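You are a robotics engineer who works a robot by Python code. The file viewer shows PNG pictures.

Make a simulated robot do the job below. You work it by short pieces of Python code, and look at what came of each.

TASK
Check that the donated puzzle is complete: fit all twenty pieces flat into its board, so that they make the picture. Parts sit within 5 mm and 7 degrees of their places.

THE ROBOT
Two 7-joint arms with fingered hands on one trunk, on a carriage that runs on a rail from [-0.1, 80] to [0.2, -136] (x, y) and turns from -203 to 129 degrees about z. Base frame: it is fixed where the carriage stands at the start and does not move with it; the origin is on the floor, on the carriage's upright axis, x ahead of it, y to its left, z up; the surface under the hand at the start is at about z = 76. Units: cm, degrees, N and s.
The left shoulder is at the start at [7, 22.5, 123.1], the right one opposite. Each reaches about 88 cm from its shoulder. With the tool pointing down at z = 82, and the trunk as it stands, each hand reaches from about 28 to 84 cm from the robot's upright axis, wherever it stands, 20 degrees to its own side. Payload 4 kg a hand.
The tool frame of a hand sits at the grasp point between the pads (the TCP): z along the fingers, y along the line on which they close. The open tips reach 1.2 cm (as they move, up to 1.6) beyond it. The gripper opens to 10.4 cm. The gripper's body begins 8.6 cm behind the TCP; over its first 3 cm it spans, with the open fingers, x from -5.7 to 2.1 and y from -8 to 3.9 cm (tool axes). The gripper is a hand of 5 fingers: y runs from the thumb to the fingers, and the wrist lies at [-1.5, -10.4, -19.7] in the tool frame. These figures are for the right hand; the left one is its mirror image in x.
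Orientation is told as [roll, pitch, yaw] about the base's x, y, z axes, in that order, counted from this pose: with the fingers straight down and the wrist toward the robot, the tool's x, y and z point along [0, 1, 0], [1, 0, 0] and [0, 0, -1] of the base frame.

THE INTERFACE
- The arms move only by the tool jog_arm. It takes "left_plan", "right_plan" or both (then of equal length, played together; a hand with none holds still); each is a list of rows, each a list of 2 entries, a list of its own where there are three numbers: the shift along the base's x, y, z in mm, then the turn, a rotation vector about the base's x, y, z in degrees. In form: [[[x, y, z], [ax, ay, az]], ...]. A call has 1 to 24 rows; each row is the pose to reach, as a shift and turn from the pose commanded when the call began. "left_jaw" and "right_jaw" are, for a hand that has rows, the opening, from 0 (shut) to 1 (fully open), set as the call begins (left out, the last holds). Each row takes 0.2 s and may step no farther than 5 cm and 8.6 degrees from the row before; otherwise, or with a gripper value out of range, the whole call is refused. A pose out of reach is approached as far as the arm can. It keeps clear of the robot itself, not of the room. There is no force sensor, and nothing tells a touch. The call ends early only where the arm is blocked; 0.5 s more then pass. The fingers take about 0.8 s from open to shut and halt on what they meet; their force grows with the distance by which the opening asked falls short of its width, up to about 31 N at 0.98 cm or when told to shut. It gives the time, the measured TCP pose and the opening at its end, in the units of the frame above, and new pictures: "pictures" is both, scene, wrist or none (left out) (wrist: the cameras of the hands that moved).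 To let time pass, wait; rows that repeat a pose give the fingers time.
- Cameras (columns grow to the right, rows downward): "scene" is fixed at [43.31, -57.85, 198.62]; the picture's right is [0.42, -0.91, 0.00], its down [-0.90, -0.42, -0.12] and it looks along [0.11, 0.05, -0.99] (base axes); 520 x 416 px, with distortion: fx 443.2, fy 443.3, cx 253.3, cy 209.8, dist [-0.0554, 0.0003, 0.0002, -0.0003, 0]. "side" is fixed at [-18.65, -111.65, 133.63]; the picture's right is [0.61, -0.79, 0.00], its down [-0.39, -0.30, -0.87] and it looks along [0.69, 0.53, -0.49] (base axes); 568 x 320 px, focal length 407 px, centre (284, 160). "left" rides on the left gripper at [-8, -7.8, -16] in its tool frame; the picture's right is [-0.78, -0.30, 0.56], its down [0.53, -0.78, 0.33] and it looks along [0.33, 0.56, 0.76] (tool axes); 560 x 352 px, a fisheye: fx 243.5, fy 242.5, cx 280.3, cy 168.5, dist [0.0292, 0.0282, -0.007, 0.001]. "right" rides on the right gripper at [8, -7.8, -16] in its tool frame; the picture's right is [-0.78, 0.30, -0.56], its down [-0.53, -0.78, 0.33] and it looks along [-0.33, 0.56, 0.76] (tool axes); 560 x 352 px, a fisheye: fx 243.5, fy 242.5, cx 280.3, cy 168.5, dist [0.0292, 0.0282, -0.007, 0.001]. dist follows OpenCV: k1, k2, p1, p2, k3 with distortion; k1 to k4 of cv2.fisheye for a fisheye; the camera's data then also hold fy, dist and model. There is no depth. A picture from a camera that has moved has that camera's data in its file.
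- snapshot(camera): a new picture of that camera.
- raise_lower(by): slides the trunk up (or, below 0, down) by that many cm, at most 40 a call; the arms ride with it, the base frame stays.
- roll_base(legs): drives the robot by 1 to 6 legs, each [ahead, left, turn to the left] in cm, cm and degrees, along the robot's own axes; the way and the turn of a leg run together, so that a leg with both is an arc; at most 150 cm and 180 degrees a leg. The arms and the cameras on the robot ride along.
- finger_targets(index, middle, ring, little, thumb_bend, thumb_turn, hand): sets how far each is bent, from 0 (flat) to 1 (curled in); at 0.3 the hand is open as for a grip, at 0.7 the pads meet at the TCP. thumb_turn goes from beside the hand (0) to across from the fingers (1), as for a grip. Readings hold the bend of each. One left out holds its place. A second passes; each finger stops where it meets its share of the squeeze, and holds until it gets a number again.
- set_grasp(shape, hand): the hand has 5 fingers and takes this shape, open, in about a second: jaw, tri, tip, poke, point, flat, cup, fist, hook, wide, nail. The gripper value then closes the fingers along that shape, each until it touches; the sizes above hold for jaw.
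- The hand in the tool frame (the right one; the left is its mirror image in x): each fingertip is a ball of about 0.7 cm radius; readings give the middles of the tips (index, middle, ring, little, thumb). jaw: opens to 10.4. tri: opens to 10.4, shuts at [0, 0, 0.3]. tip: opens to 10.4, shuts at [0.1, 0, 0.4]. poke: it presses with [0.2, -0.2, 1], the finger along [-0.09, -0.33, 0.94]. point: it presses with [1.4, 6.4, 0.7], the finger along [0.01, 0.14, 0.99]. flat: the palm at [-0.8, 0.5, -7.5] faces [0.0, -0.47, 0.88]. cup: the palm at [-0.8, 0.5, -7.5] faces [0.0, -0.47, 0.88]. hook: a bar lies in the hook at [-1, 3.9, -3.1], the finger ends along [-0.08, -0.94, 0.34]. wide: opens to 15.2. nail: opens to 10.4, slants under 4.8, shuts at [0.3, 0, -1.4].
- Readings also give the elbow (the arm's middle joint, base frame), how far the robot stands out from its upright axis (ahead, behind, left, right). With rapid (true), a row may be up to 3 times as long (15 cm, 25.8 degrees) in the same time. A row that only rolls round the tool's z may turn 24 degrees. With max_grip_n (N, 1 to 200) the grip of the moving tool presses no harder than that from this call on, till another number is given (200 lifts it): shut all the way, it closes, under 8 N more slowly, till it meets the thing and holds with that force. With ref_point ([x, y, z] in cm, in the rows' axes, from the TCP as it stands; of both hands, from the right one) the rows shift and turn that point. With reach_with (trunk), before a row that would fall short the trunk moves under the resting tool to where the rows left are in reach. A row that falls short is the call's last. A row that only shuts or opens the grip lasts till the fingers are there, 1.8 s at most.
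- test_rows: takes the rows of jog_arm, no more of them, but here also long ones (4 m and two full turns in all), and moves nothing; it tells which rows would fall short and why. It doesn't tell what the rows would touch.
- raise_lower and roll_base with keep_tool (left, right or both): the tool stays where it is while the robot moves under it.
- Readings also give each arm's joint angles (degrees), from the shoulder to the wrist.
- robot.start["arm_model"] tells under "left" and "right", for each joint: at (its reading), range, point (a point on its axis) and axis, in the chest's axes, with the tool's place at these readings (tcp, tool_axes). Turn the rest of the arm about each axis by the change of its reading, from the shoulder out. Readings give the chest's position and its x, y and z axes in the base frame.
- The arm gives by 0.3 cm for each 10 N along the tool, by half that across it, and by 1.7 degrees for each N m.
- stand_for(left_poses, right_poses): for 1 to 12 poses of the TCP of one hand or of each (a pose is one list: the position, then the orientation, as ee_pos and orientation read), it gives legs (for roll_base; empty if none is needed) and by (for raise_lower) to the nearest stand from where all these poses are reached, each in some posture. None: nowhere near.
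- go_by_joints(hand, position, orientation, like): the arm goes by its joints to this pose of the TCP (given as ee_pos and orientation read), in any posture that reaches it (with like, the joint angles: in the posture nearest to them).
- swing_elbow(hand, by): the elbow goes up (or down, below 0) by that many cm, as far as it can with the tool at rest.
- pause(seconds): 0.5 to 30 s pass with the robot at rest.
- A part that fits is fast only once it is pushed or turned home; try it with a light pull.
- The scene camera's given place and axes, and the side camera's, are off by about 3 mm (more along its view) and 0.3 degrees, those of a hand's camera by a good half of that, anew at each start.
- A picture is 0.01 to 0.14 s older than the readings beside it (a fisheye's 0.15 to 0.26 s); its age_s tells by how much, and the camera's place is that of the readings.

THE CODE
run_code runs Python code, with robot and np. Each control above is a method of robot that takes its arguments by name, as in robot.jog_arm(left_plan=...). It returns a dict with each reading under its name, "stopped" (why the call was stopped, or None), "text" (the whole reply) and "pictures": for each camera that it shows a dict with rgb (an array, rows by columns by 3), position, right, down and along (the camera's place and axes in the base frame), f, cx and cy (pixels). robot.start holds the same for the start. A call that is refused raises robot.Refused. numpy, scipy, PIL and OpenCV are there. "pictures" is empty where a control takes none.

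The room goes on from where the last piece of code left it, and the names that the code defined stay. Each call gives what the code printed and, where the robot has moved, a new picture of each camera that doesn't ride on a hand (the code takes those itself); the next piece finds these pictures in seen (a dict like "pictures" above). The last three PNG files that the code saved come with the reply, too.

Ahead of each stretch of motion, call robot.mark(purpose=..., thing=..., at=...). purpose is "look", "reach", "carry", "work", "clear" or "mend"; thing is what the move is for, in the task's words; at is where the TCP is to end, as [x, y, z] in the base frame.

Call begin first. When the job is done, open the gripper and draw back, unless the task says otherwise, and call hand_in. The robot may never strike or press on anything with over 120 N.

Request:
begin()

```text
The code runs in /workdir/runs/start0.
time_s: 0.0
left_ee_pos: [61.56, -11.0, 116.8]
left_orientation: [0.0, 0.1, 0.0]
left_gripper_width: 10.38
left_shape: jaw
left_bend: [0.3, 0.3, 0.3, 0.3, 0.3, 0.97]
left_fingertips: [[-0.64, 5.81, 0.32], [1.08, 5.93, 0.46], [2.83, 6.06, 0.02], [4.35, 5.69, -2.03], [-0.06, -5.94, 0.23]]
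left_joint angles: [85.4, -6.8, -57.6, 71.0, 37.2, -103.0, 58.6]
left_elbow: [40.2, 16.49, 121.36]
right_ee_pos: [42.68, -44.19, 106.7]
right_orientation: [0.0, 0.0, 0.0]
right_gripper_width: 10.35
right_shape: jaw
right_bend: [0.3, 0.3, 0.3, 0.3, 0.3, 0.97]
right_fingertips: [[0.67, 5.84, 0.3], [-1.11, 5.9, 0.43], [-2.83, 5.91, -0.08], [-4.31, 5.71, -1.91], [-0.11, -5.99, 0.2]]
right_joint angles: [-5.9, 146.7, -33.1, 124.5, 31.0, 3.8, 103.5]
right_elbow: [11.55, -42.02, 150.58]
trunk travel left (down, up): [-72.6, 21.4]
robot x, y, heading: [-0.27, -0.15, 0.0]
stands out: [69.1, 22.8, 102.0, 158.1]
chest position: [-0.07, 0.03, 123.24]
chest axes: [[1.0, 0.0, 0.0], [0.0, 1.0, 0.0], [0.0, 0.0, 1.0]]
at 0 s; pictures: scene, side
```

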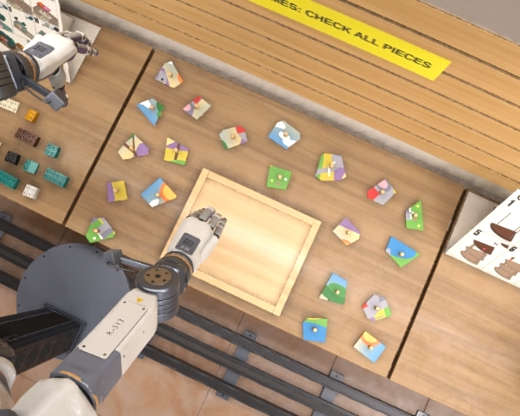

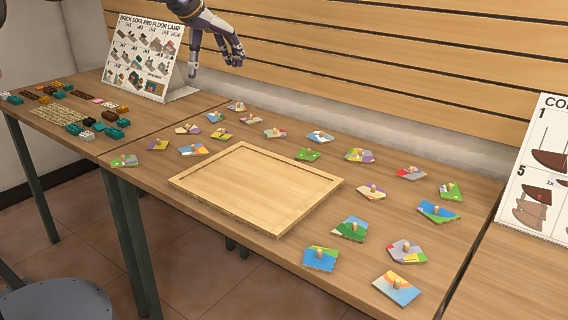

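```python
import cv2, json, os
from PIL import Image
print(robot.start.keys())
for k,v in robot.start.items():
    if k not in ('pictures','text'): print(k, v if k!='arm_model' else json.dumps(v))
for k,v in robot.start['pictures'].items():
    print(k,{a:b for a,b in v.items() if a!='rgb'})
def save(name,img,s=1):
    if s!=1: img=cv2.resize(img,None,fx=s,fy=s,interpolation=cv2.INTER_CUBIC)
    Image.fromarray(np.ascontiguousarray(img).astype(np.uint8)).save(name)
save('scene.png',robot.start['pictures']['scene']['rgb'],3)
r=robot.snapshot(camera='right'); print(r.keys()); 
PR=r['pictures']['right']; print({a:b for a,b in PR.items() if a!='rgb'})
l=robot.snapshot(camera='left'); PL=l['pictures']['left']; print({a:b for a,b in PL.items() if a!='rgb'})
save('r.png',PR['rgb'],2); save('l.png',PL['rgb'],2)
```

```text
dict_keys(['stopped', 'text', 'time_s', 'left_ee_pos', 'left_orientation', 'left_gripper_width', 'left_shape', 'left_bend', 'left_fingertips', 'left_joint angles', 'left_elbow', 'right_ee_pos', 'right_orientation', 'right_gripper_width', 'right_shape', 'right_bend', 'right_fingertips', 'right_joint angles', 'right_elbow', 'trunk travel left (down, up)', 'robot x, y, heading', 'stands out', 'chest position', 'chest axes', 'pictures', 'arm_model'])
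stopped None
time_s 0.0
left_ee_pos [61.56, -11.0, 116.8]
left_orientation [0.0, 0.1, 0.0]
left_gripper_width 10.38
left_shape jaw
left_bend [0.3, 0.3, 0.3, 0.3, 0.3, 0.97]
left_fingertips [[-0.64, 5.81, 0.32], [1.08, 5.93, 0.46], [2.83, 6.06, 0.02], [4.35, 5.69, -2.03], [-0.06, -5.94, 0.23]]
left_joint angles [85.4, -6.8, -57.6, 71.0, 37.2, -103.0, 58.6]
left_elbow [40.2, 16.49, 121.36]
right_ee_pos [42.68, -44.19, 106.7]
right_orientation [0.0, 0.0, 0.0]
right_gripper_width 10.35
right_shape jaw
right_bend [0.3, 0.3, 0.3, 0.3, 0.3, 0.97]
right_fingertips [[0.67, 5.84, 0.3], [-1.11, 5.9, 0.43], [-2.83, 5.91, -0.08], [-4.31, 5.71, -1.91], [-0.11, -5.99, 0.2]]
right_joint angles [-5.9, 146.7, -33.1, 124.5, 31.0, 3.8, 103.5]
right_elbow [11.55, -42.02, 150.58]
trunk travel left (down, up) [-72.6, 21.4]
robot x, y, heading [-0.27, -0.15, 0.0]
stands out [69.1, 22.8, 102.0, 158.1]
chest position [-0.07, 0.03, 123.24]
chest axes [[1.0, 0.0, 0.0], [0.0, 1.0, 0.0], [0.0, 0.0, 1.0]]
arm_model {"left": {"at": [85.38, -6.76, -57.64, 70.96, 37.25, -103.04, 58.58], "range": [[-66.0, 170.0], [-23.0, 147.0], [-147.0, 147.0], [2.0, 144.0], [-164.0, 164.0], [-115.0, 115.0], [-172.0, 172.0]], "point": [[7.0, 15.5, 0.0], [7.0, 22.5, 0.0], [17.09, 21.3, -0.82], [40.54, 16.82, -1.64], [45.21, 8.63, 2.83], [51.08, -9.46, 13.4], [54.39, -9.46, 9.01]], "axis": [[0.0, -1.0, 0.0], [0.0806, 0.0, 0.9967], [-0.9898, 0.1177, 0.08], [-0.1309, -0.5315, -0.8369], [-0.2699, 0.8314, -0.4858], [-0.6815, -0.5213, -0.5135], [-0.6017, -0.0001, 0.7987]], "slides": [false, false, false, false, false, false, false], "tcp": [61.53, -10.96, -6.32], "tool_axes": [[-0.0001, 1.0, 0.0], [1.0, 0.0001, -0.0001], [-0.0001, 0.0, -1.0]]}, "right": {"at": [-5.86, 146.67, -33.13, 124.5, 31.02, 3.85, 103.48], "range": [[-66.0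, 170.0], [-23.0, 147.0], [-147.0, 147.0], [2.0, 144.0], [-164.0, 164.0], [-115.0, 115.0], [-172.0, 172.0]], "point": [[7.0, -15.5, 0.0], [7.0, -22.5, 0.0], [7.87, -28.11, 8.48], [11.5, -42.09, 27.49], [18.83, -44.18, 20.36], [32.17, -45.6, 3.23], [35.48, -45.6, -1.16]], "axis": [[0.0, -1.0, 0.0], [-0.9948, 0.0, 0.1021], [0.0853, -0.5494, 0.8312], [0.5906, 0.6998, 0.4019], [0.613, -0.0651, -0.7874], [0.7766, 0.233, 0.5853], [0.6018, 0.0002, -0.7986]], "slides": [false, false, false, false, false, false, false], "tcp": [42.61, -44.09, -16.49], "tool_axes": [[-0.0001, 1.0, 0.0002], [1.0, 0.0001, 0.0], [0.0, 0.0002, -1.0]]}}
scene {'position': array([ 43.31, -57.85, 198.62]), 'right': array([ 0.4222, -0.9065,  0.    ]), 'down': array([-0.8997, -0.4191, -0.1225]), 'along': array([ 0.1111,  0.0517, -0.9925]), 'f': 443.2, 'cx': 253.3, 'cy': 209.8, 'fy': 443.3, 'dist': array([-0.0554,  0.0003,  0.0002, -0.0003,  0.    ]), 'model': 'radial', 'age_s': 0.087}
right {'position': array([ 34.97, -36.13, 122.84]), 'right': array([ 0.2968, -0.7758,  0.5568]), 'down': array([-0.7771, -0.5351, -0.3314]), 'along': array([ 0.5551, -0.3344, -0.7616]), 'f': 243.5, 'cx': 280.3, 'cy': 168.5, 'fy': 242.5, 'dist': array([ 0.0292,  0.0282, -0.007 ,  0.001 ]), 'model': 'fisheye', 'age_s': 0.187}
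left {'position': array([ 53.82, -18.91, 132.85]), 'right': array([-0.2946, -0.777 , -0.5564]), 'down': array([-0.7777,  0.5333, -0.3329]), 'along': array([ 0.5553,  0.3346, -0.7613]), 'f': 243.5, 'cx': 280.3, 'cy': 168.5, 'fy': 242.5, 'dist': array([ 0.0292,  0.0282, -0.007 ,  0.001 ]), 'model': 'fisheye', 'age_s': 0.184}
side {'position': array([ -18.65, -111.65,  133.63]), 'right': array([ 0.6106, -0.7919,  0.    ]), 'down': array([-0.3915, -0.3019, -0.8692]), 'along': array([ 0.6884,  0.5308, -0.4944]), 'f': 406.9, 'cx': 284.0, 'cy': 160.0, 'age_s': 0.092}
dict_keys(['stopped', 'text', 'taken', 'pictures'])
{'position': array([ 34.97, -36.13, 122.84]), 'right': array([ 0.2968, -0.7758,  0.5568]), 'down': array([-0.7771, -0.5351, -0.3314]), 'along': array([ 0.5551, -0.3344, -0.7616]), 'f': 243.5, 'cx': 280.3, 'cy': 168.5, 'fy': 242.5, 'dist': array([ 0.0292,  0.0282, -0.007 ,  0.001 ]), 'model': 'fisheye', 'age_s': 0.187}
{'position': array([ 53.82, -18.91, 132.85]), 'right': array([-0.2946, -0.777 , -0.5564]), 'down': array([-0.7777,  0.5333, -0.3329]), 'along': array([ 0.5553,  0.3346, -0.7613]), 'f': 243.5, 'cx': 280.3, 'cy': 168.5, 'fy': 242.5, 'dist': array([ 0.0292,  0.0282, -0.007 ,  0.001 ]), 'model': 'fisheye', 'age_s': 0.184}
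at 0 s; pictures: scene.png, r.png, l.png
```

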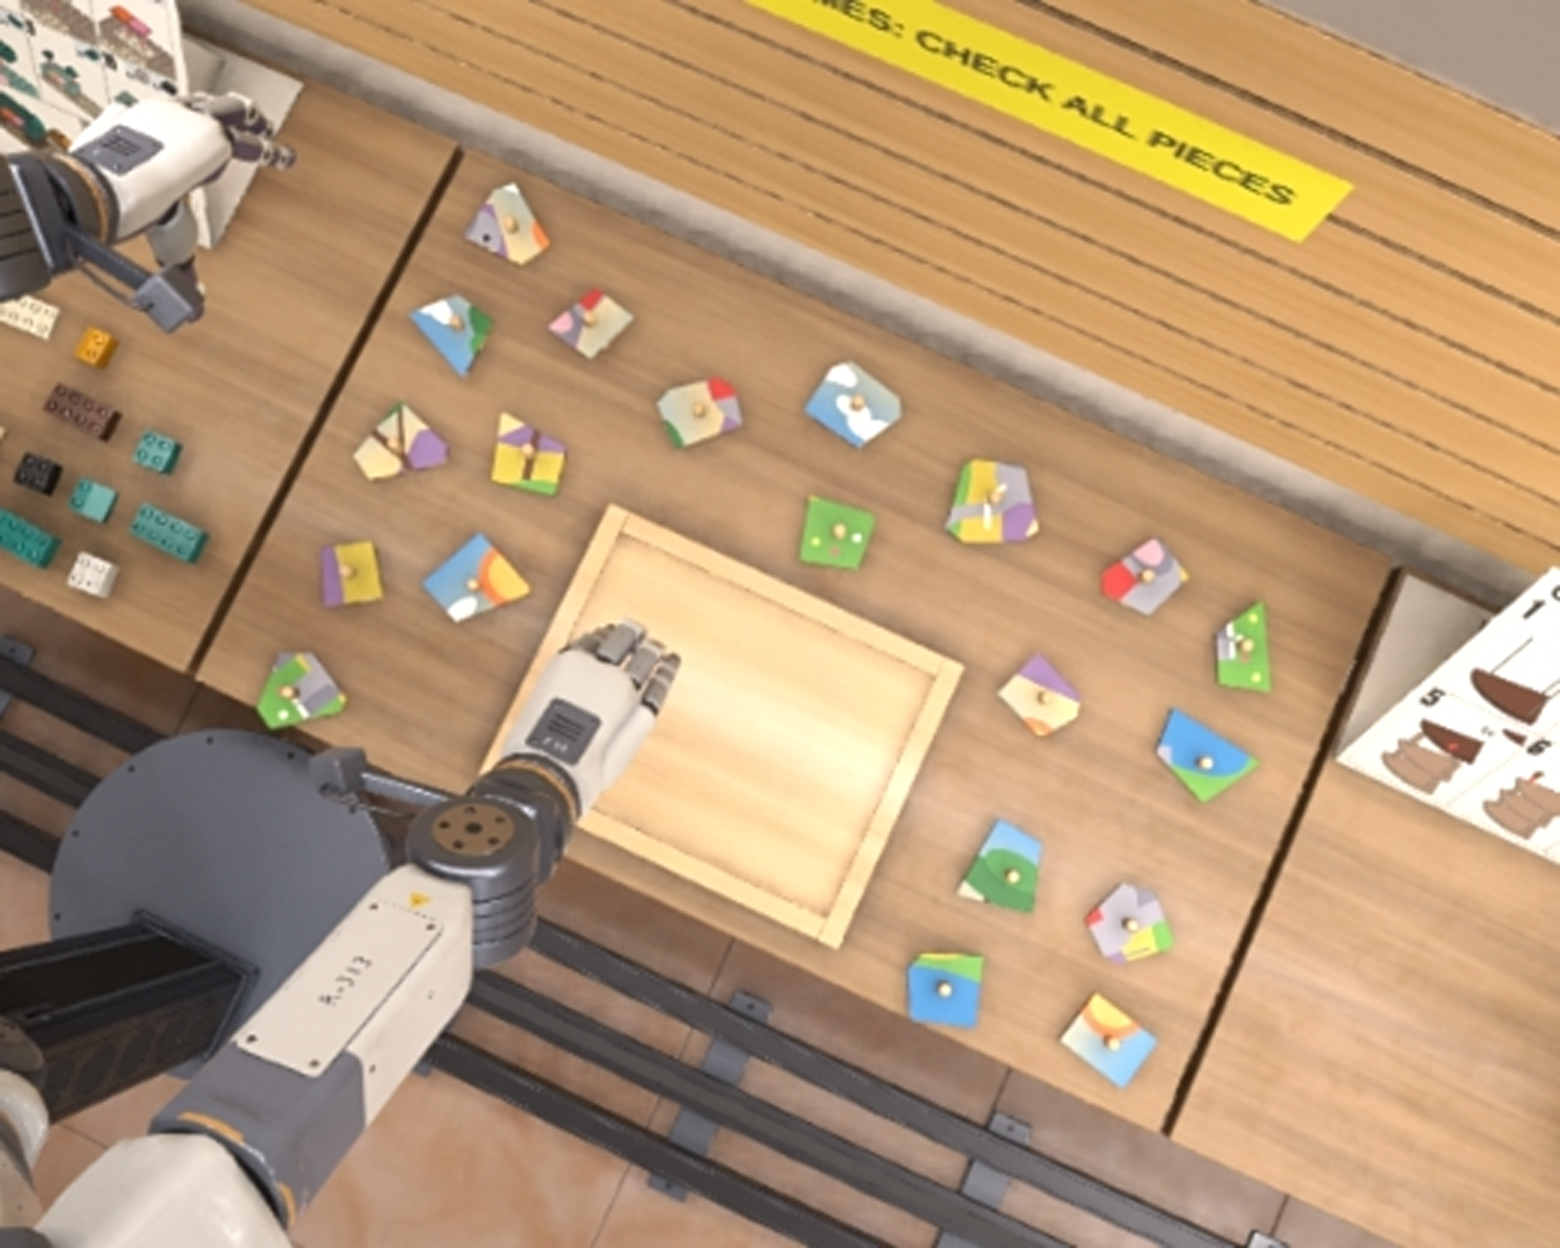

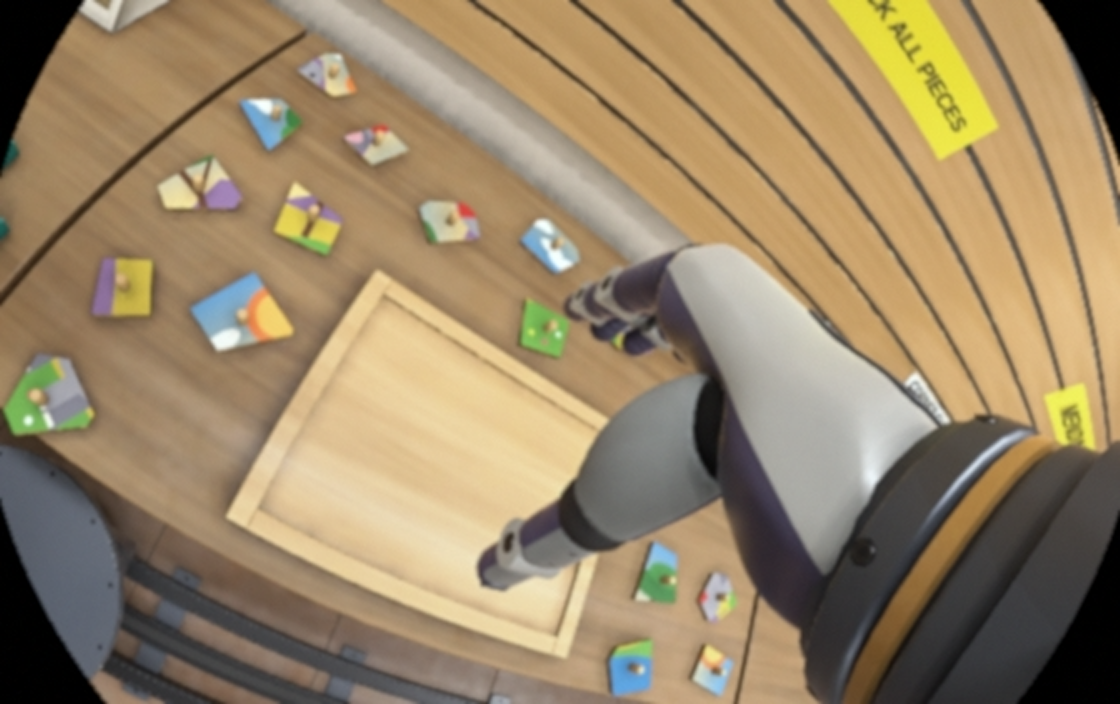

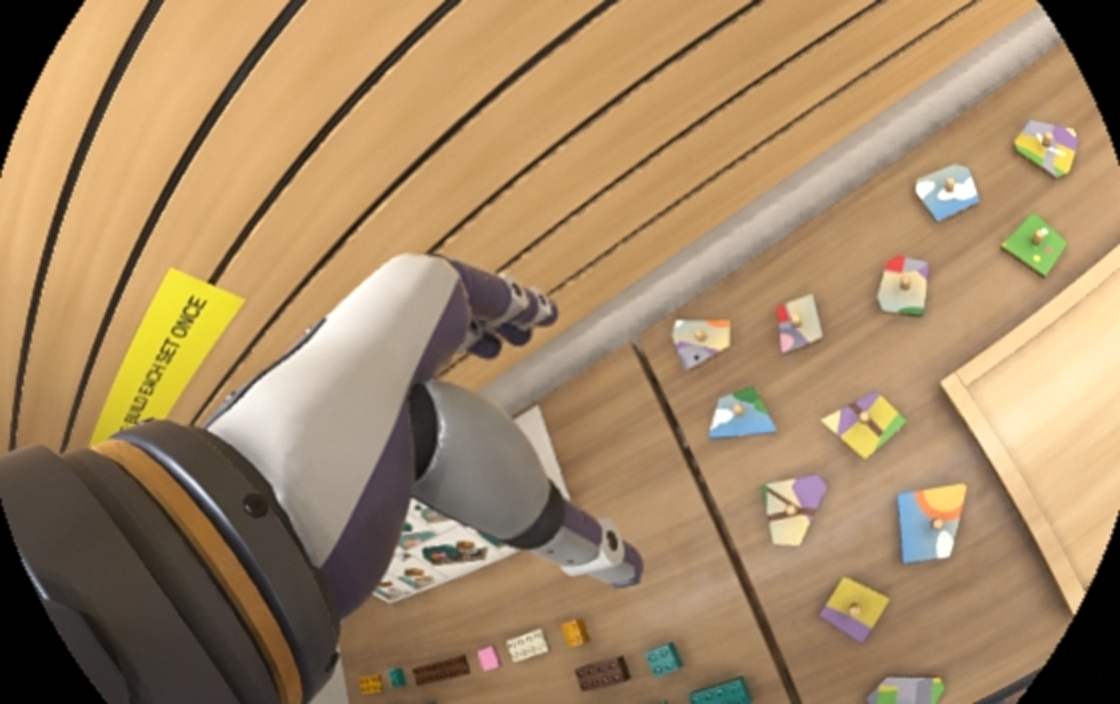

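```python
import pickle
from scipy.spatial.transform import Rotation as Rot
from scipy.optimize import least_squares, minimize
def camR(c):
    R=np.array([c['right'],c['down'],c['along']],float)
    U,S,Vt=np.linalg.svd(R); return U@Vt
def proj(c,P):
    P=np.asarray(P,float); sh=P.shape[:-1]
    Q=(P.reshape(-1,3)-c['position'])@camR(c).T
    m=c.get('model'); fx=c['f']; fy=c.get('fy',fx)
    if m=='fisheye':
        r=np.hypot(Q[:,0],Q[:,1])+1e-12; th=np.arctan2(r,Q[:,2]); k=c['dist']
        td=th*(1+k[0]*th**2+k[1]*th**4+k[2]*th**6+k[3]*th**8)
        x=Q[:,0]/r*td; y=Q[:,1]/r*td
    else:
        x=Q[:,0]/Q[:,2]; y=Q[:,1]/Q[:,2]
        if m=='radial':
            k1,k2,p1,p2,k3=c['dist']; r2=x*x+y*y; d=1+k1*r2+k2*r2**2+k3*r2**3
            x,y=x*d+2*p1*x*y+p2*(r2+2*x*x), y*d+p1*(r2+2*y*y)+2*p2*x*y
    return np.stack([fx*x+c['cx'],fy*y+c['cy']],-1).reshape(sh+(2,))
def ray(c,uv):
    uv=np.asarray(uv,float); sh=uv.shape[:-1]; uv=uv.reshape(-1,2)
    fx=c['f']; fy=c.get('fy',fx); m=c.get('model')
    x=(uv[:,0]-c['cx'])/fx; y=(uv[:,1]-c['cy'])/fy
    if m=='fisheye':
        td=np.hypot(x,y)+1e-12; k=c['dist']; th=td.copy()
        for _ in range(20):
            f=th*(1+k[0]*th**2+k[1]*th**4+k[2]*th**6+k[3]*th**8)-td
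            th-=f/(1+3*k[0]*th**2+5*k[1]*th**4+7*k[2]*th**6+9*k[3]*th**8)
        d=np.stack([x/td*np.sin(th),y/td*np.sin(th),np.cos(th)],-1)
    else:
        if m=='radial':
            k1,k2,p1,p2,k3=c['dist']; x0,y0=x.copy(),y.copy()
            for _ in range(20):
                r2=x*x+y*y; dd=1+k1*r2+k2*r2**2+k3*r2**3
                x,y=(x0-2*p1*x*y-p2*(r2+2*x*x))/dd,(y0-p1*(r2+2*y*y)-2*p2*x*y)/dd
        d=np.stack([x,y,np.ones_like(x)],-1); d/=np.linalg.norm(d,axis=1)[:,None]
    return (d@camR(c)).reshape(sh+(3,))
def onz(c,uv,z):
    d=ray(c,uv); t=(z-c['position'][2])/d[...,2]
    return c['position']+d*t[...,None]
def ortho(c,z,x0,x1,y0,y1,s,interp=cv2.INTER_CUBIC):
    # image: up = +x, left = +y ; s px per cm ; pixel (u,v) centre <-> y=y1-u/s, x=x1-v/s
    W=int(round((y1-y0)*s)); H=int(round((x1-x0)*s))
    u,v=np.meshgrid(np.arange(W),np.arange(H))
    P=np.stack([x1-v/s,y1-u/s,np.full(u.shape,z,float)],-1)
    m=proj(c,P).astype(np.float32)
    return cv2.remap(c['rgb'],m[...,0],m[...,1],interp)
def grid(img,x0,x1,y0,y1,s,step=5):
    img=img.copy()
    for x in np.arange(np.ceil(x0/step)*step,x1,step):
        v=int(round((x1-x)*s)); cv2.line(img,(0,v),(8,v),(0,0,0),1); cv2.putText(img,'%g'%x,(10,v+4),0,0.4,(0,0,0),1)
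    for y in np.arange(np.ceil(y0/step)*step,y1,step):
        u=int(round((y1-y)*s)); cv2.line(img,(u,0),(u,8),(0,0,0),1); cv2.putText(img,'%g'%y,(u-10,20),0,0.4,(0,0,0),1)
    return img
S0=robot.start['pictures']['scene']; D0=robot.start['pictures']['side']
B=(22,82,-108,-5)
for n,c in (('o_scene',S0),('o_right',PR),('o_side',D0)):
    save(n+'.png',grid(ortho(c,76.8,*B,15),*B,15))
```

```text
at 0 s; pictures: o_scene.png, o_right.png, o_side.png
```

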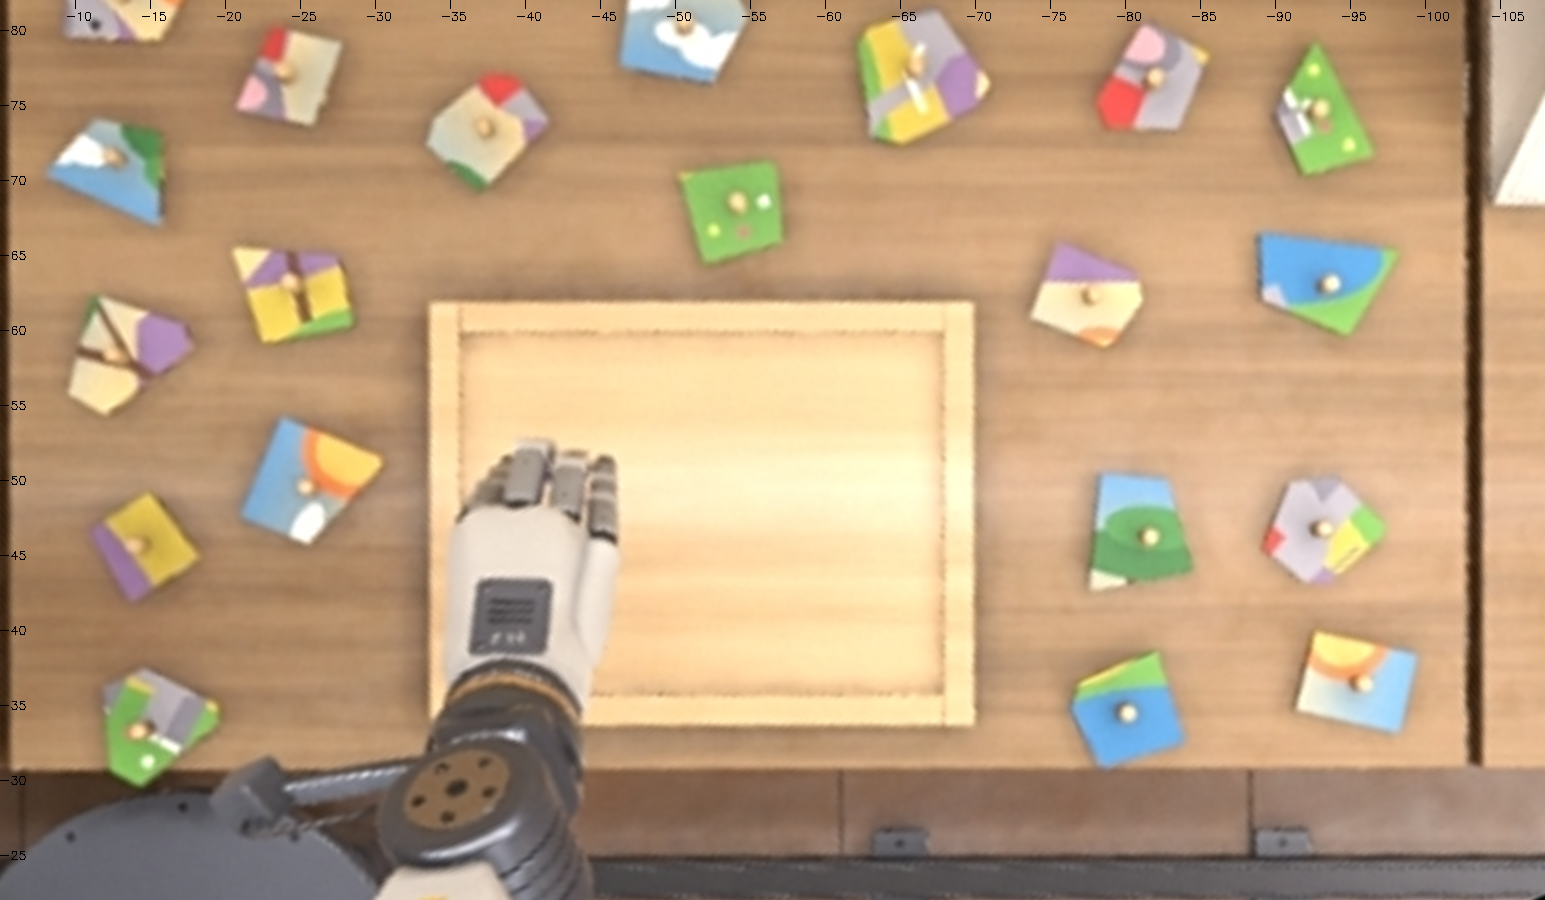

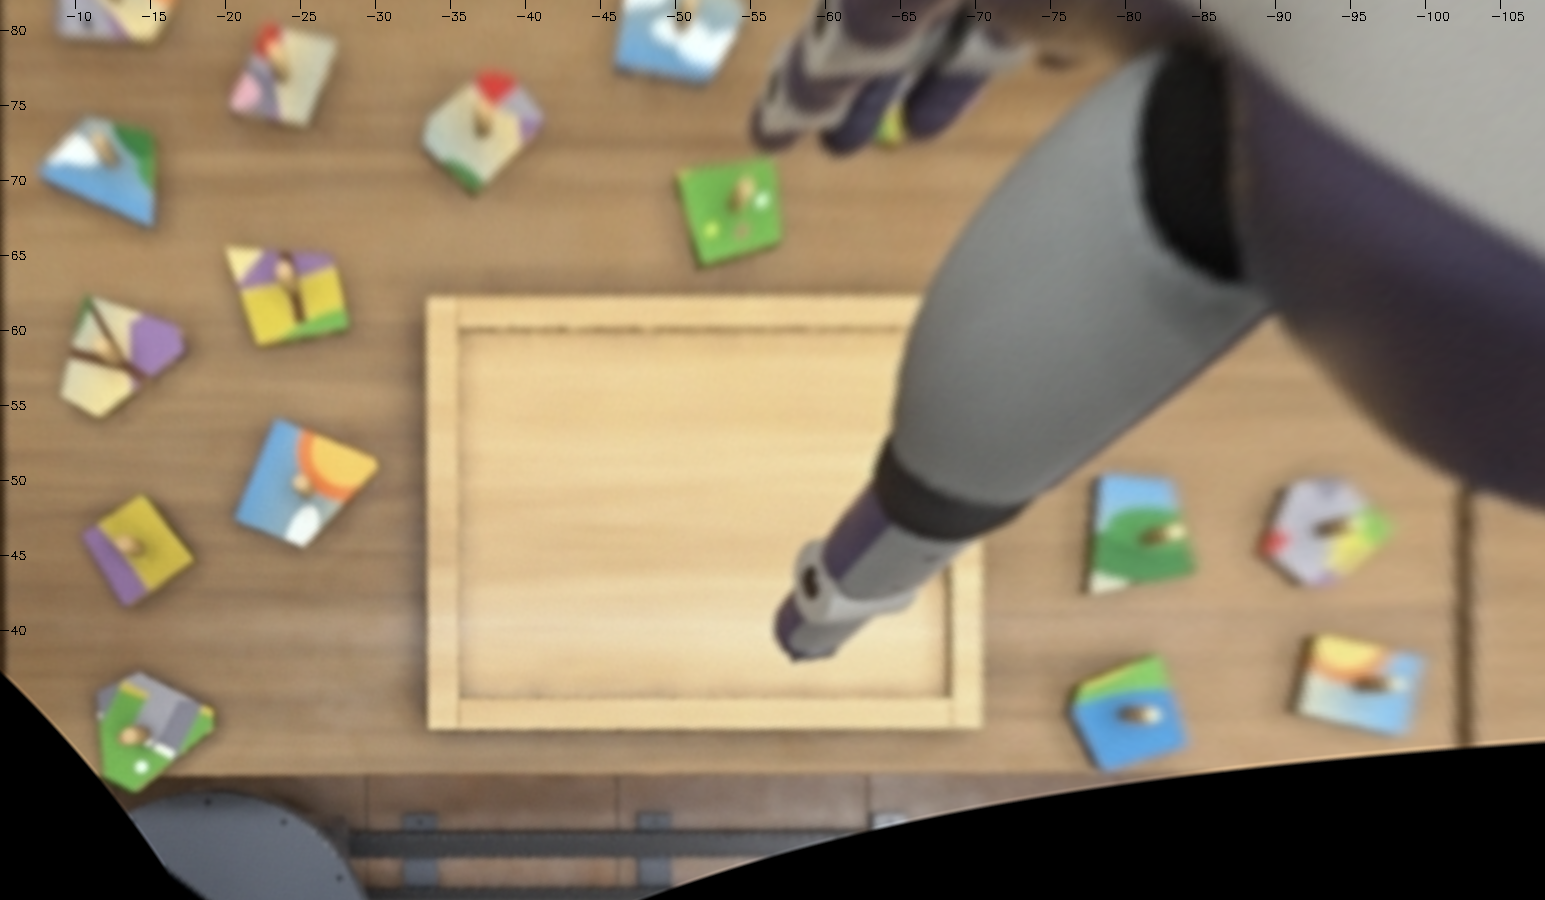

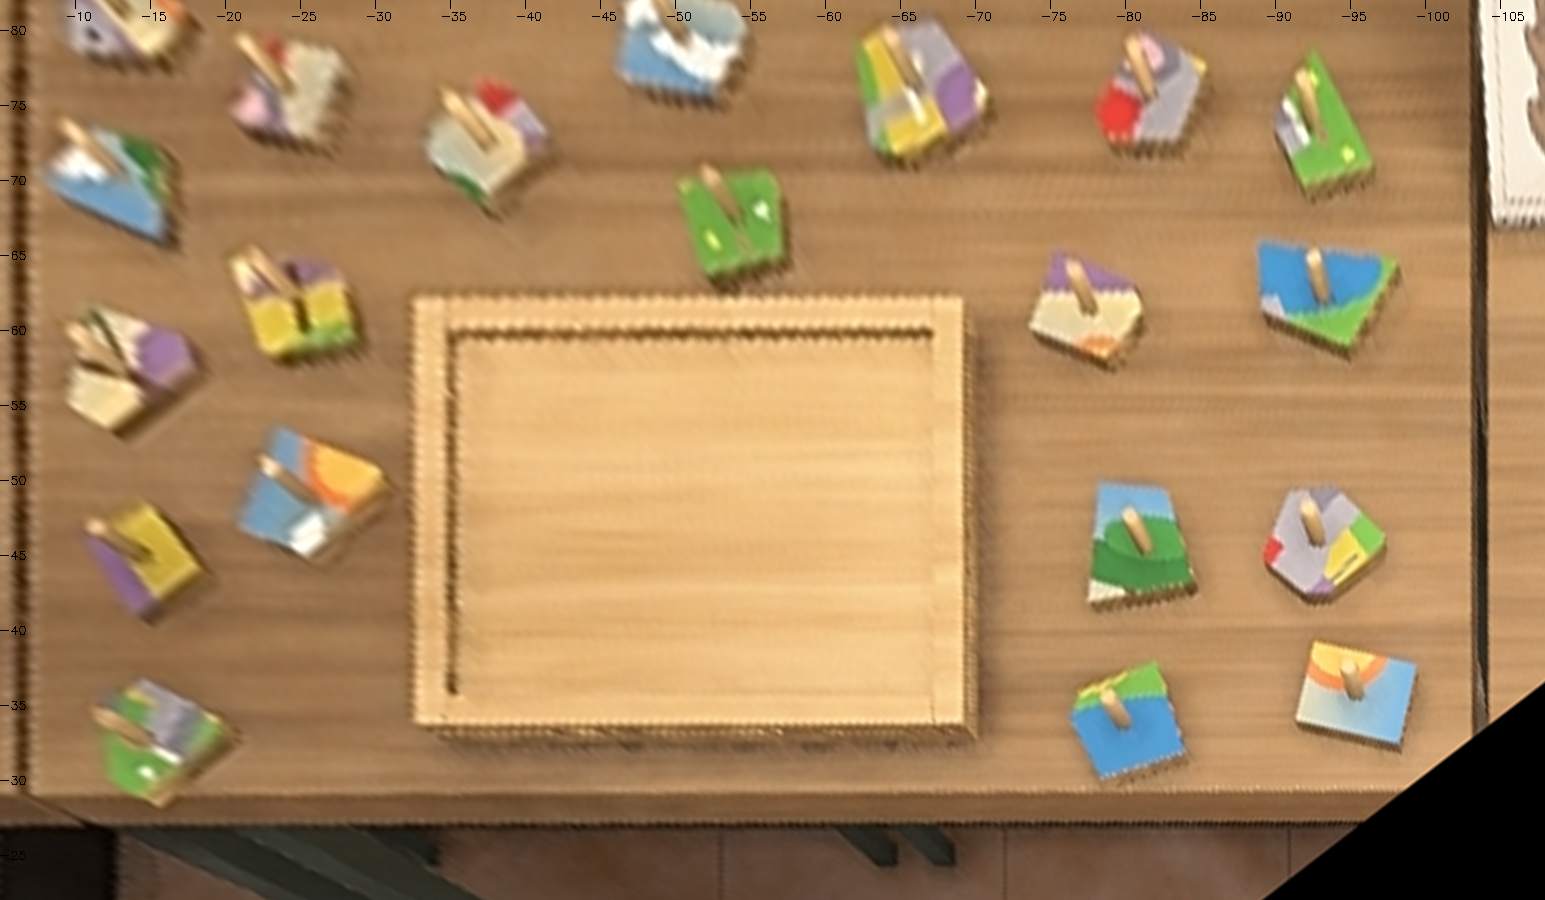

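```python
cen={0:(83,-12.5),1:(71,-12.5),2:(77,-24.3),3:(73.3,-37.5),4:(80.3,-50.5),5:(77,-66.3),6:(77,-81.8),7:(74.7,-93.3),8:(68,-53.8),9:(58.5,-13.5),
10:(62.3,-24.5),11:(62.5,-77.5),12:(63.2,-93.3),13:(45.6,-14.6),14:(50,-25.7),15:(46.6,-81),16:(46.7,-93.2),17:(33.6,-15.5),18:(34.7,-80.2),19:(36.6,-95.4)}
def crop(c,i,z=76.8,s=32,h=6,cc=None):
    x,y=cen[i] if cc is None else cc
    return ortho(c,z,x-h,x+h,y-h,y+h,s)
def sheet(c,ids,z=76.8,s=32,h=6,cols=4):
    ims=[]
    for i in ids:
        im=crop(c,i,z,s,h).copy(); cv2.putText(im,str(i),(4,20),0,0.7,(0,0,0),2)
        for k in range(-h,h+1):
            cv2.line(im,(int((k+h)*s),2*h*s-6),(int((k+h)*s),2*h*s),(0,0,0),1); cv2.line(im,(0,int((k+h)*s)),(6,int((k+h)*s)),(0,0,0),1)
        ims.append(im)
    while len(ims)%cols: ims.append(np.zeros_like(ims[0]))
    return np.vstack([np.hstack(ims[k:k+cols]) for k in range(0,len(ims),cols)])
save('a.png',sheet(S0,range(0,12)))
save('b.png',sheet(S0,range(12,20)))
```

```text
at 0 s; pictures: a.png, b.png
```

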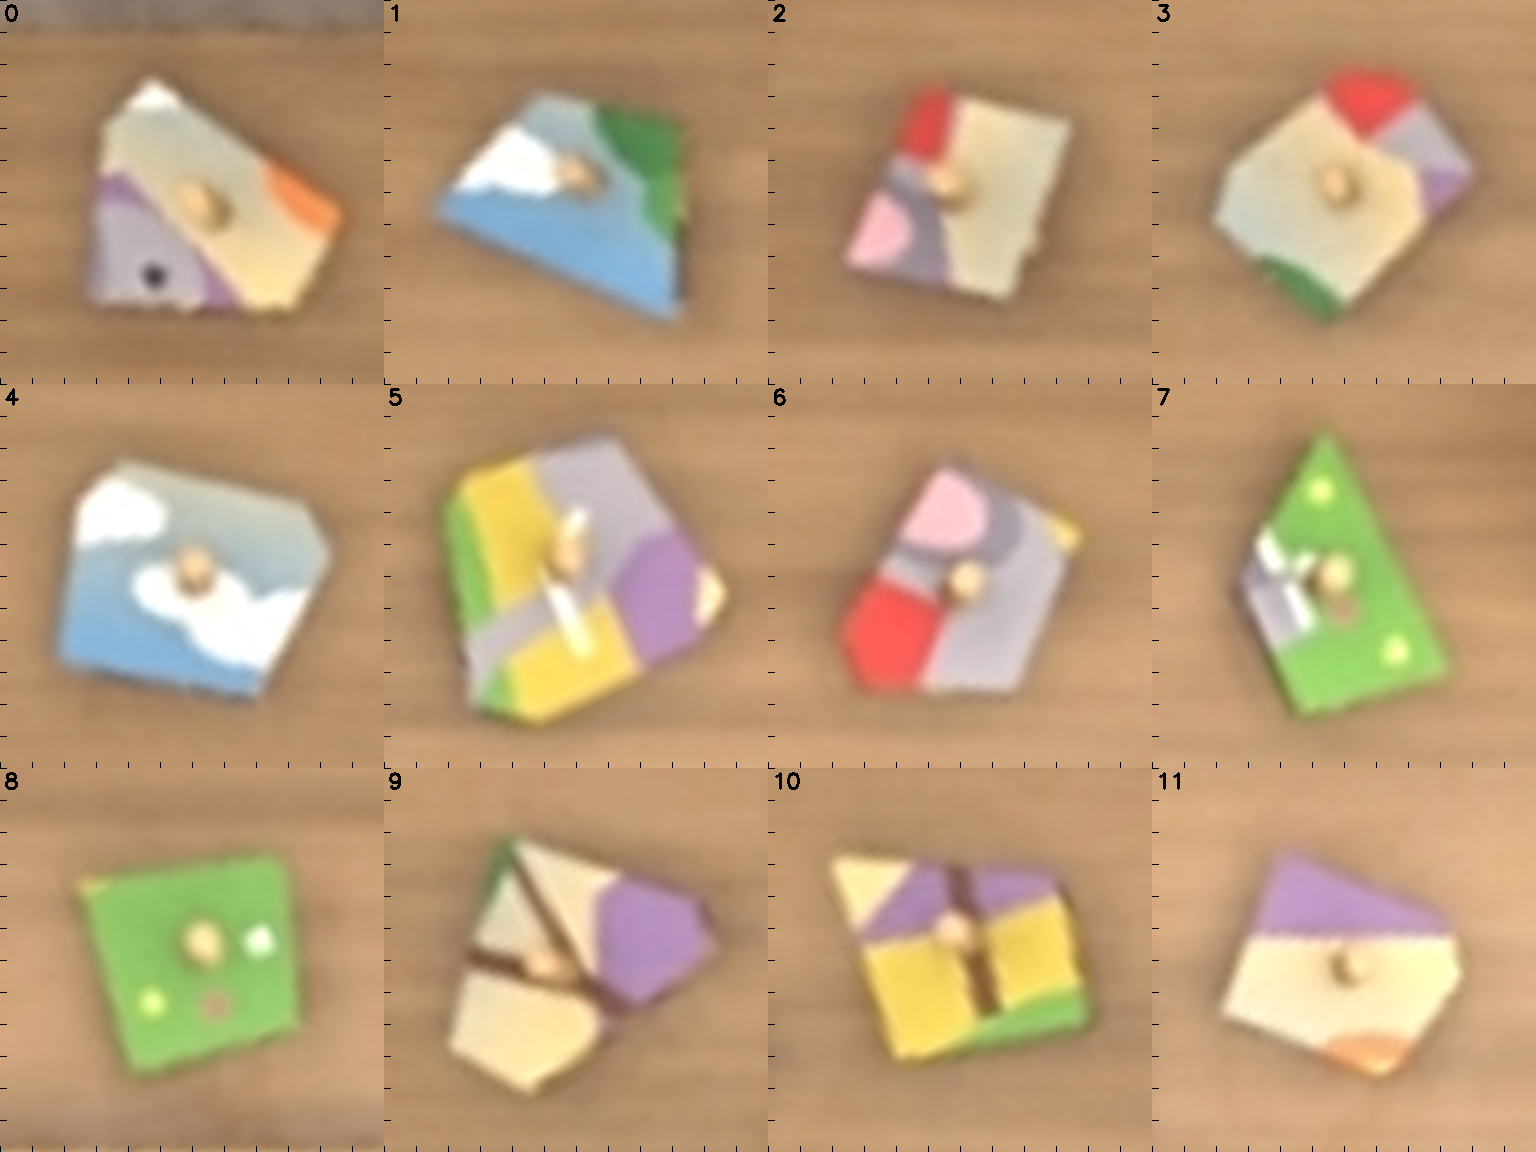

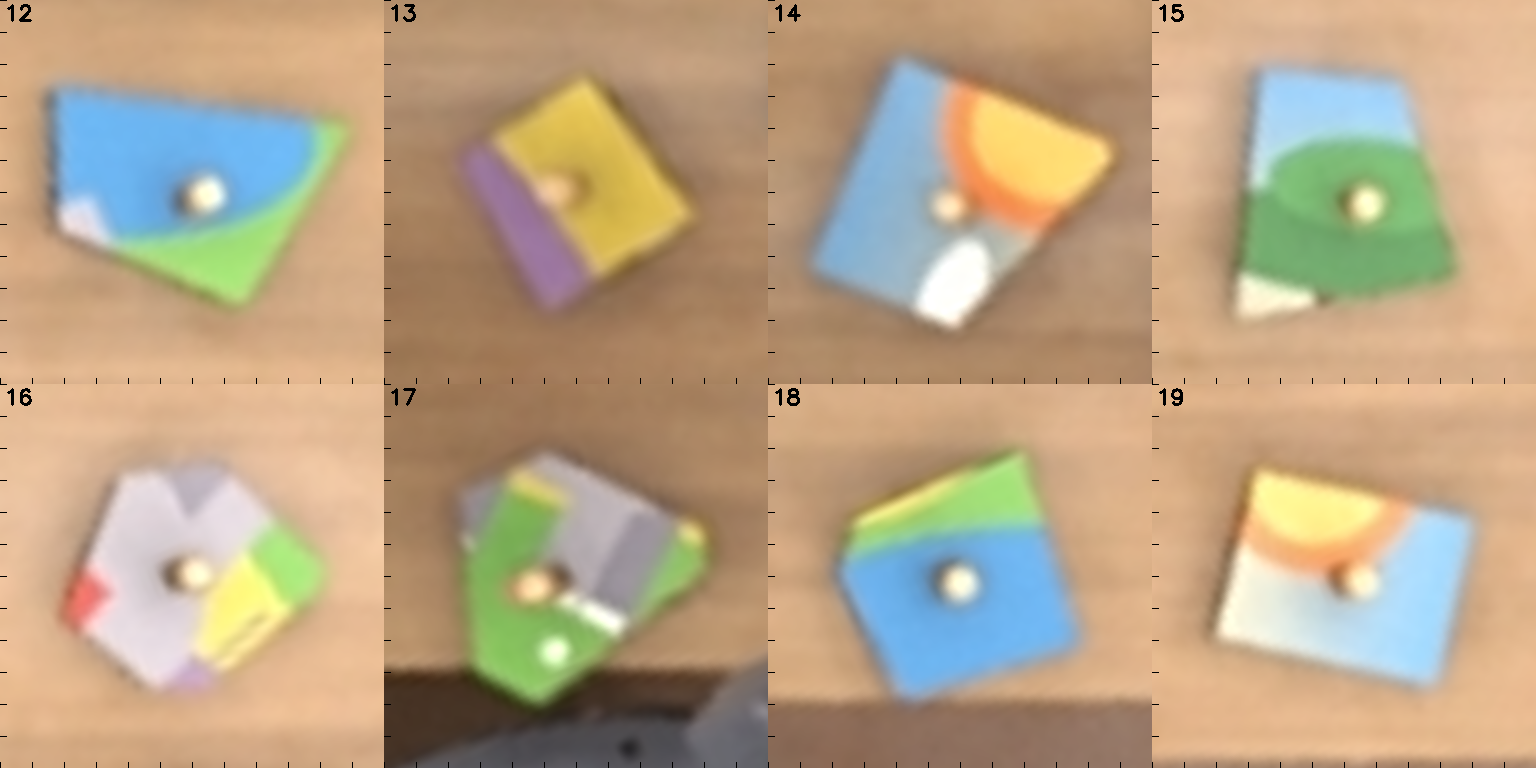

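```python
raw={0:[(152,76),(345,212),(295,312),(86,303),(103,124)],
1:[(540,92),(686,118),(680,322),(433,211)],
2:[(920,86),(1072,121),(1010,300),(845,264)],
3:[(1350,68),(1410,76),(1474,168),(1328,324),(1213,222),(1230,168)],
4:[(122,461),(305,502),(332,553),(258,699),(57,660),(78,498)],
5:[(610,433),(728,594),(700,640),(540,724),(470,708),(442,510),(468,474)],
6:[(942,462),(1083,532),(1017,692),(858,690),(840,632)],
7:[(1326,428),(1450,672),(1298,716),(1234,580)],
8:[(78,881),(286,853),(301,1024),(134,1077)],
9:[(508,836),(700,900),(718,944),(530,1094),(447,1046)],
10:[(830,858),(1058,874),(1096,1024),(898,1062)],
11:[(1284,850),(1448,917),(1461,975),(1385,1078),(1221,1014)],
12:[(50,86),(350,123),(243,308),(56,231)],
13:[(588,73),(696,215),(550,314),(458,154)],
14:[(902,55),(1116,150),(956,330),(809,268)],
15:[(1260,66),(1402,77),(1459,273),(1236,320)],
16:[(126,473),(215,460),(328,560),(320,590),(205,688),(150,690),(60,617)],
17:[(545,450),(700,524),(708,565),(540,708),(472,668),(460,494)],
18:[(1024,451),(1082,646),(905,703),(838,568),(855,520)],
19:[(1258,467),(1476,516),(1436,689),(1213,638)]}
poly={}
for i,v in raw.items():
    k=i if i<12 else i-12
    v=np.array(v,float)-[(k%4)*384,(k//4)*384]
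    poly[i]=np.stack([cen[i][0]+6-v[:,1]/32,cen[i][1]+6-v[:,0]/32],-1)
def area(p): return 0.5*abs(np.dot(p[:,0],np.roll(p[:,1],-1))-np.dot(p[:,1],np.roll(p[:,0],-1)))
def info(p):
    e=np.roll(p,-1,0)-p; L=np.linalg.norm(e,axis=1); u=e/L[:,None]
    ang=180-np.degrees(np.arccos(np.clip((u*np.roll(u,1,0)).sum(1),-1,1)))
    return ' '.join('<%.0f> e%d:%.1f'%(a,k,l) for k,(a,l) in enumerate(zip(ang,L)))
for i in range(20): print(i,'A=%.1f'%area(poly[i]),info(poly[i]))
print(sum(area(p) for p in poly.values()))
ids=[0,1,2,3,4,5,8,9,10,13,14,17]
save('a.png',sheet(PL,ids)); save('b.png',sheet(PR,ids)); save('c.png',sheet(D0,[5,6,7,11,12,15,16,18,19,4,8,3]))
```

```text
0 A=40.1 <100> e0:7.4 <99> e1:3.5 <114> e2:6.5 <87> e3:5.6 <140> e4:2.1
1 A=34.8 <122> e0:4.6 <98> e1:6.4 <67> e2:8.5 <72> e3:5.0
2 A=30.0 <100> e0:4.9 <84> e1:5.9 <97> e2:5.3 <79> e3:6.0
3 A=36.8 <133> e0:1.9 <132> e1:3.5 <102> e2:6.7 <92> e3:4.8 <114> e4:1.8 <147> e5:4.9
4 A=46.2 <127> e0:5.9 <131> e1:1.8 <125> e2:5.1 <106> e3:6.4 <94> e4:5.1 <137> e5:1.8
5 A=54.5 <110> e0:6.2 <112> e1:1.7 <149> e2:5.6 <139> e3:2.2 <111> e4:6.2 <136> e5:1.4 <142> e6:4.6
6 A=35.4 <95> e0:4.9 <94> e1:5.4 <112> e2:5.0 <108> e3:1.9 <132> e4:6.2
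7 A=31.6 <58> e0:8.6 <79> e1:4.9 <99> e2:4.7 <124> e3:5.6
8 A=35.0 <82> e0:6.6 <87> e1:5.4 <103> e2:5.5 <88> e3:6.4
9 A=38.8 <88> e0:6.3 <131> e1:1.5 <106> e2:7.5 <111> e3:3.0 <104> e4:6.8
10 A=37.4 <68> e0:7.1 <108> e1:4.8 <87> e2:6.3 <98> e3:6.7
11 A=32.9 <89> e0:5.5 <125> e1:1.9 <131> e2:4.0 <105> e3:5.5 <90> e4:5.5
12 A=42.0 <81> e0:9.4 <67> e1:6.7 <98> e2:6.3 <115> e3:4.5
13 A=29.1 <95> e0:5.6 <87> e1:5.5 <86> e2:5.8 <92> e3:4.8
14 A=44.3 <90> e0:7.3 <72> e1:7.5 <109> e2:5.0 <89> e3:7.3
15 A=40.4 <91> e0:4.5 <111> e1:6.4 <86> e2:7.1 <73> e3:8.0
16 A=38.7 <123> e0:2.8 <130> e1:4.7 <117> e2:1.0 <145> e3:4.7 <142> e4:1.7 <139> e5:3.6 <104> e6:5.0
17 A=39.8 <127> e0:5.4 <127> e1:1.3 <119> e2:6.9 <109> e3:2.5 <124> e4:5.5 <113> e5:3.0
18 A=37.9 <84> e0:6.4 <91> e1:5.8 <99> e2:4.7 <134> e3:1.6 <132> e4:5.7
19 A=39.1 <92> e0:7.0 <90> e1:5.5 <90> e2:7.1 <88> e3:5.5
764.9477539062473
at 0 s; pictures: a.png, b.png, c.png
```

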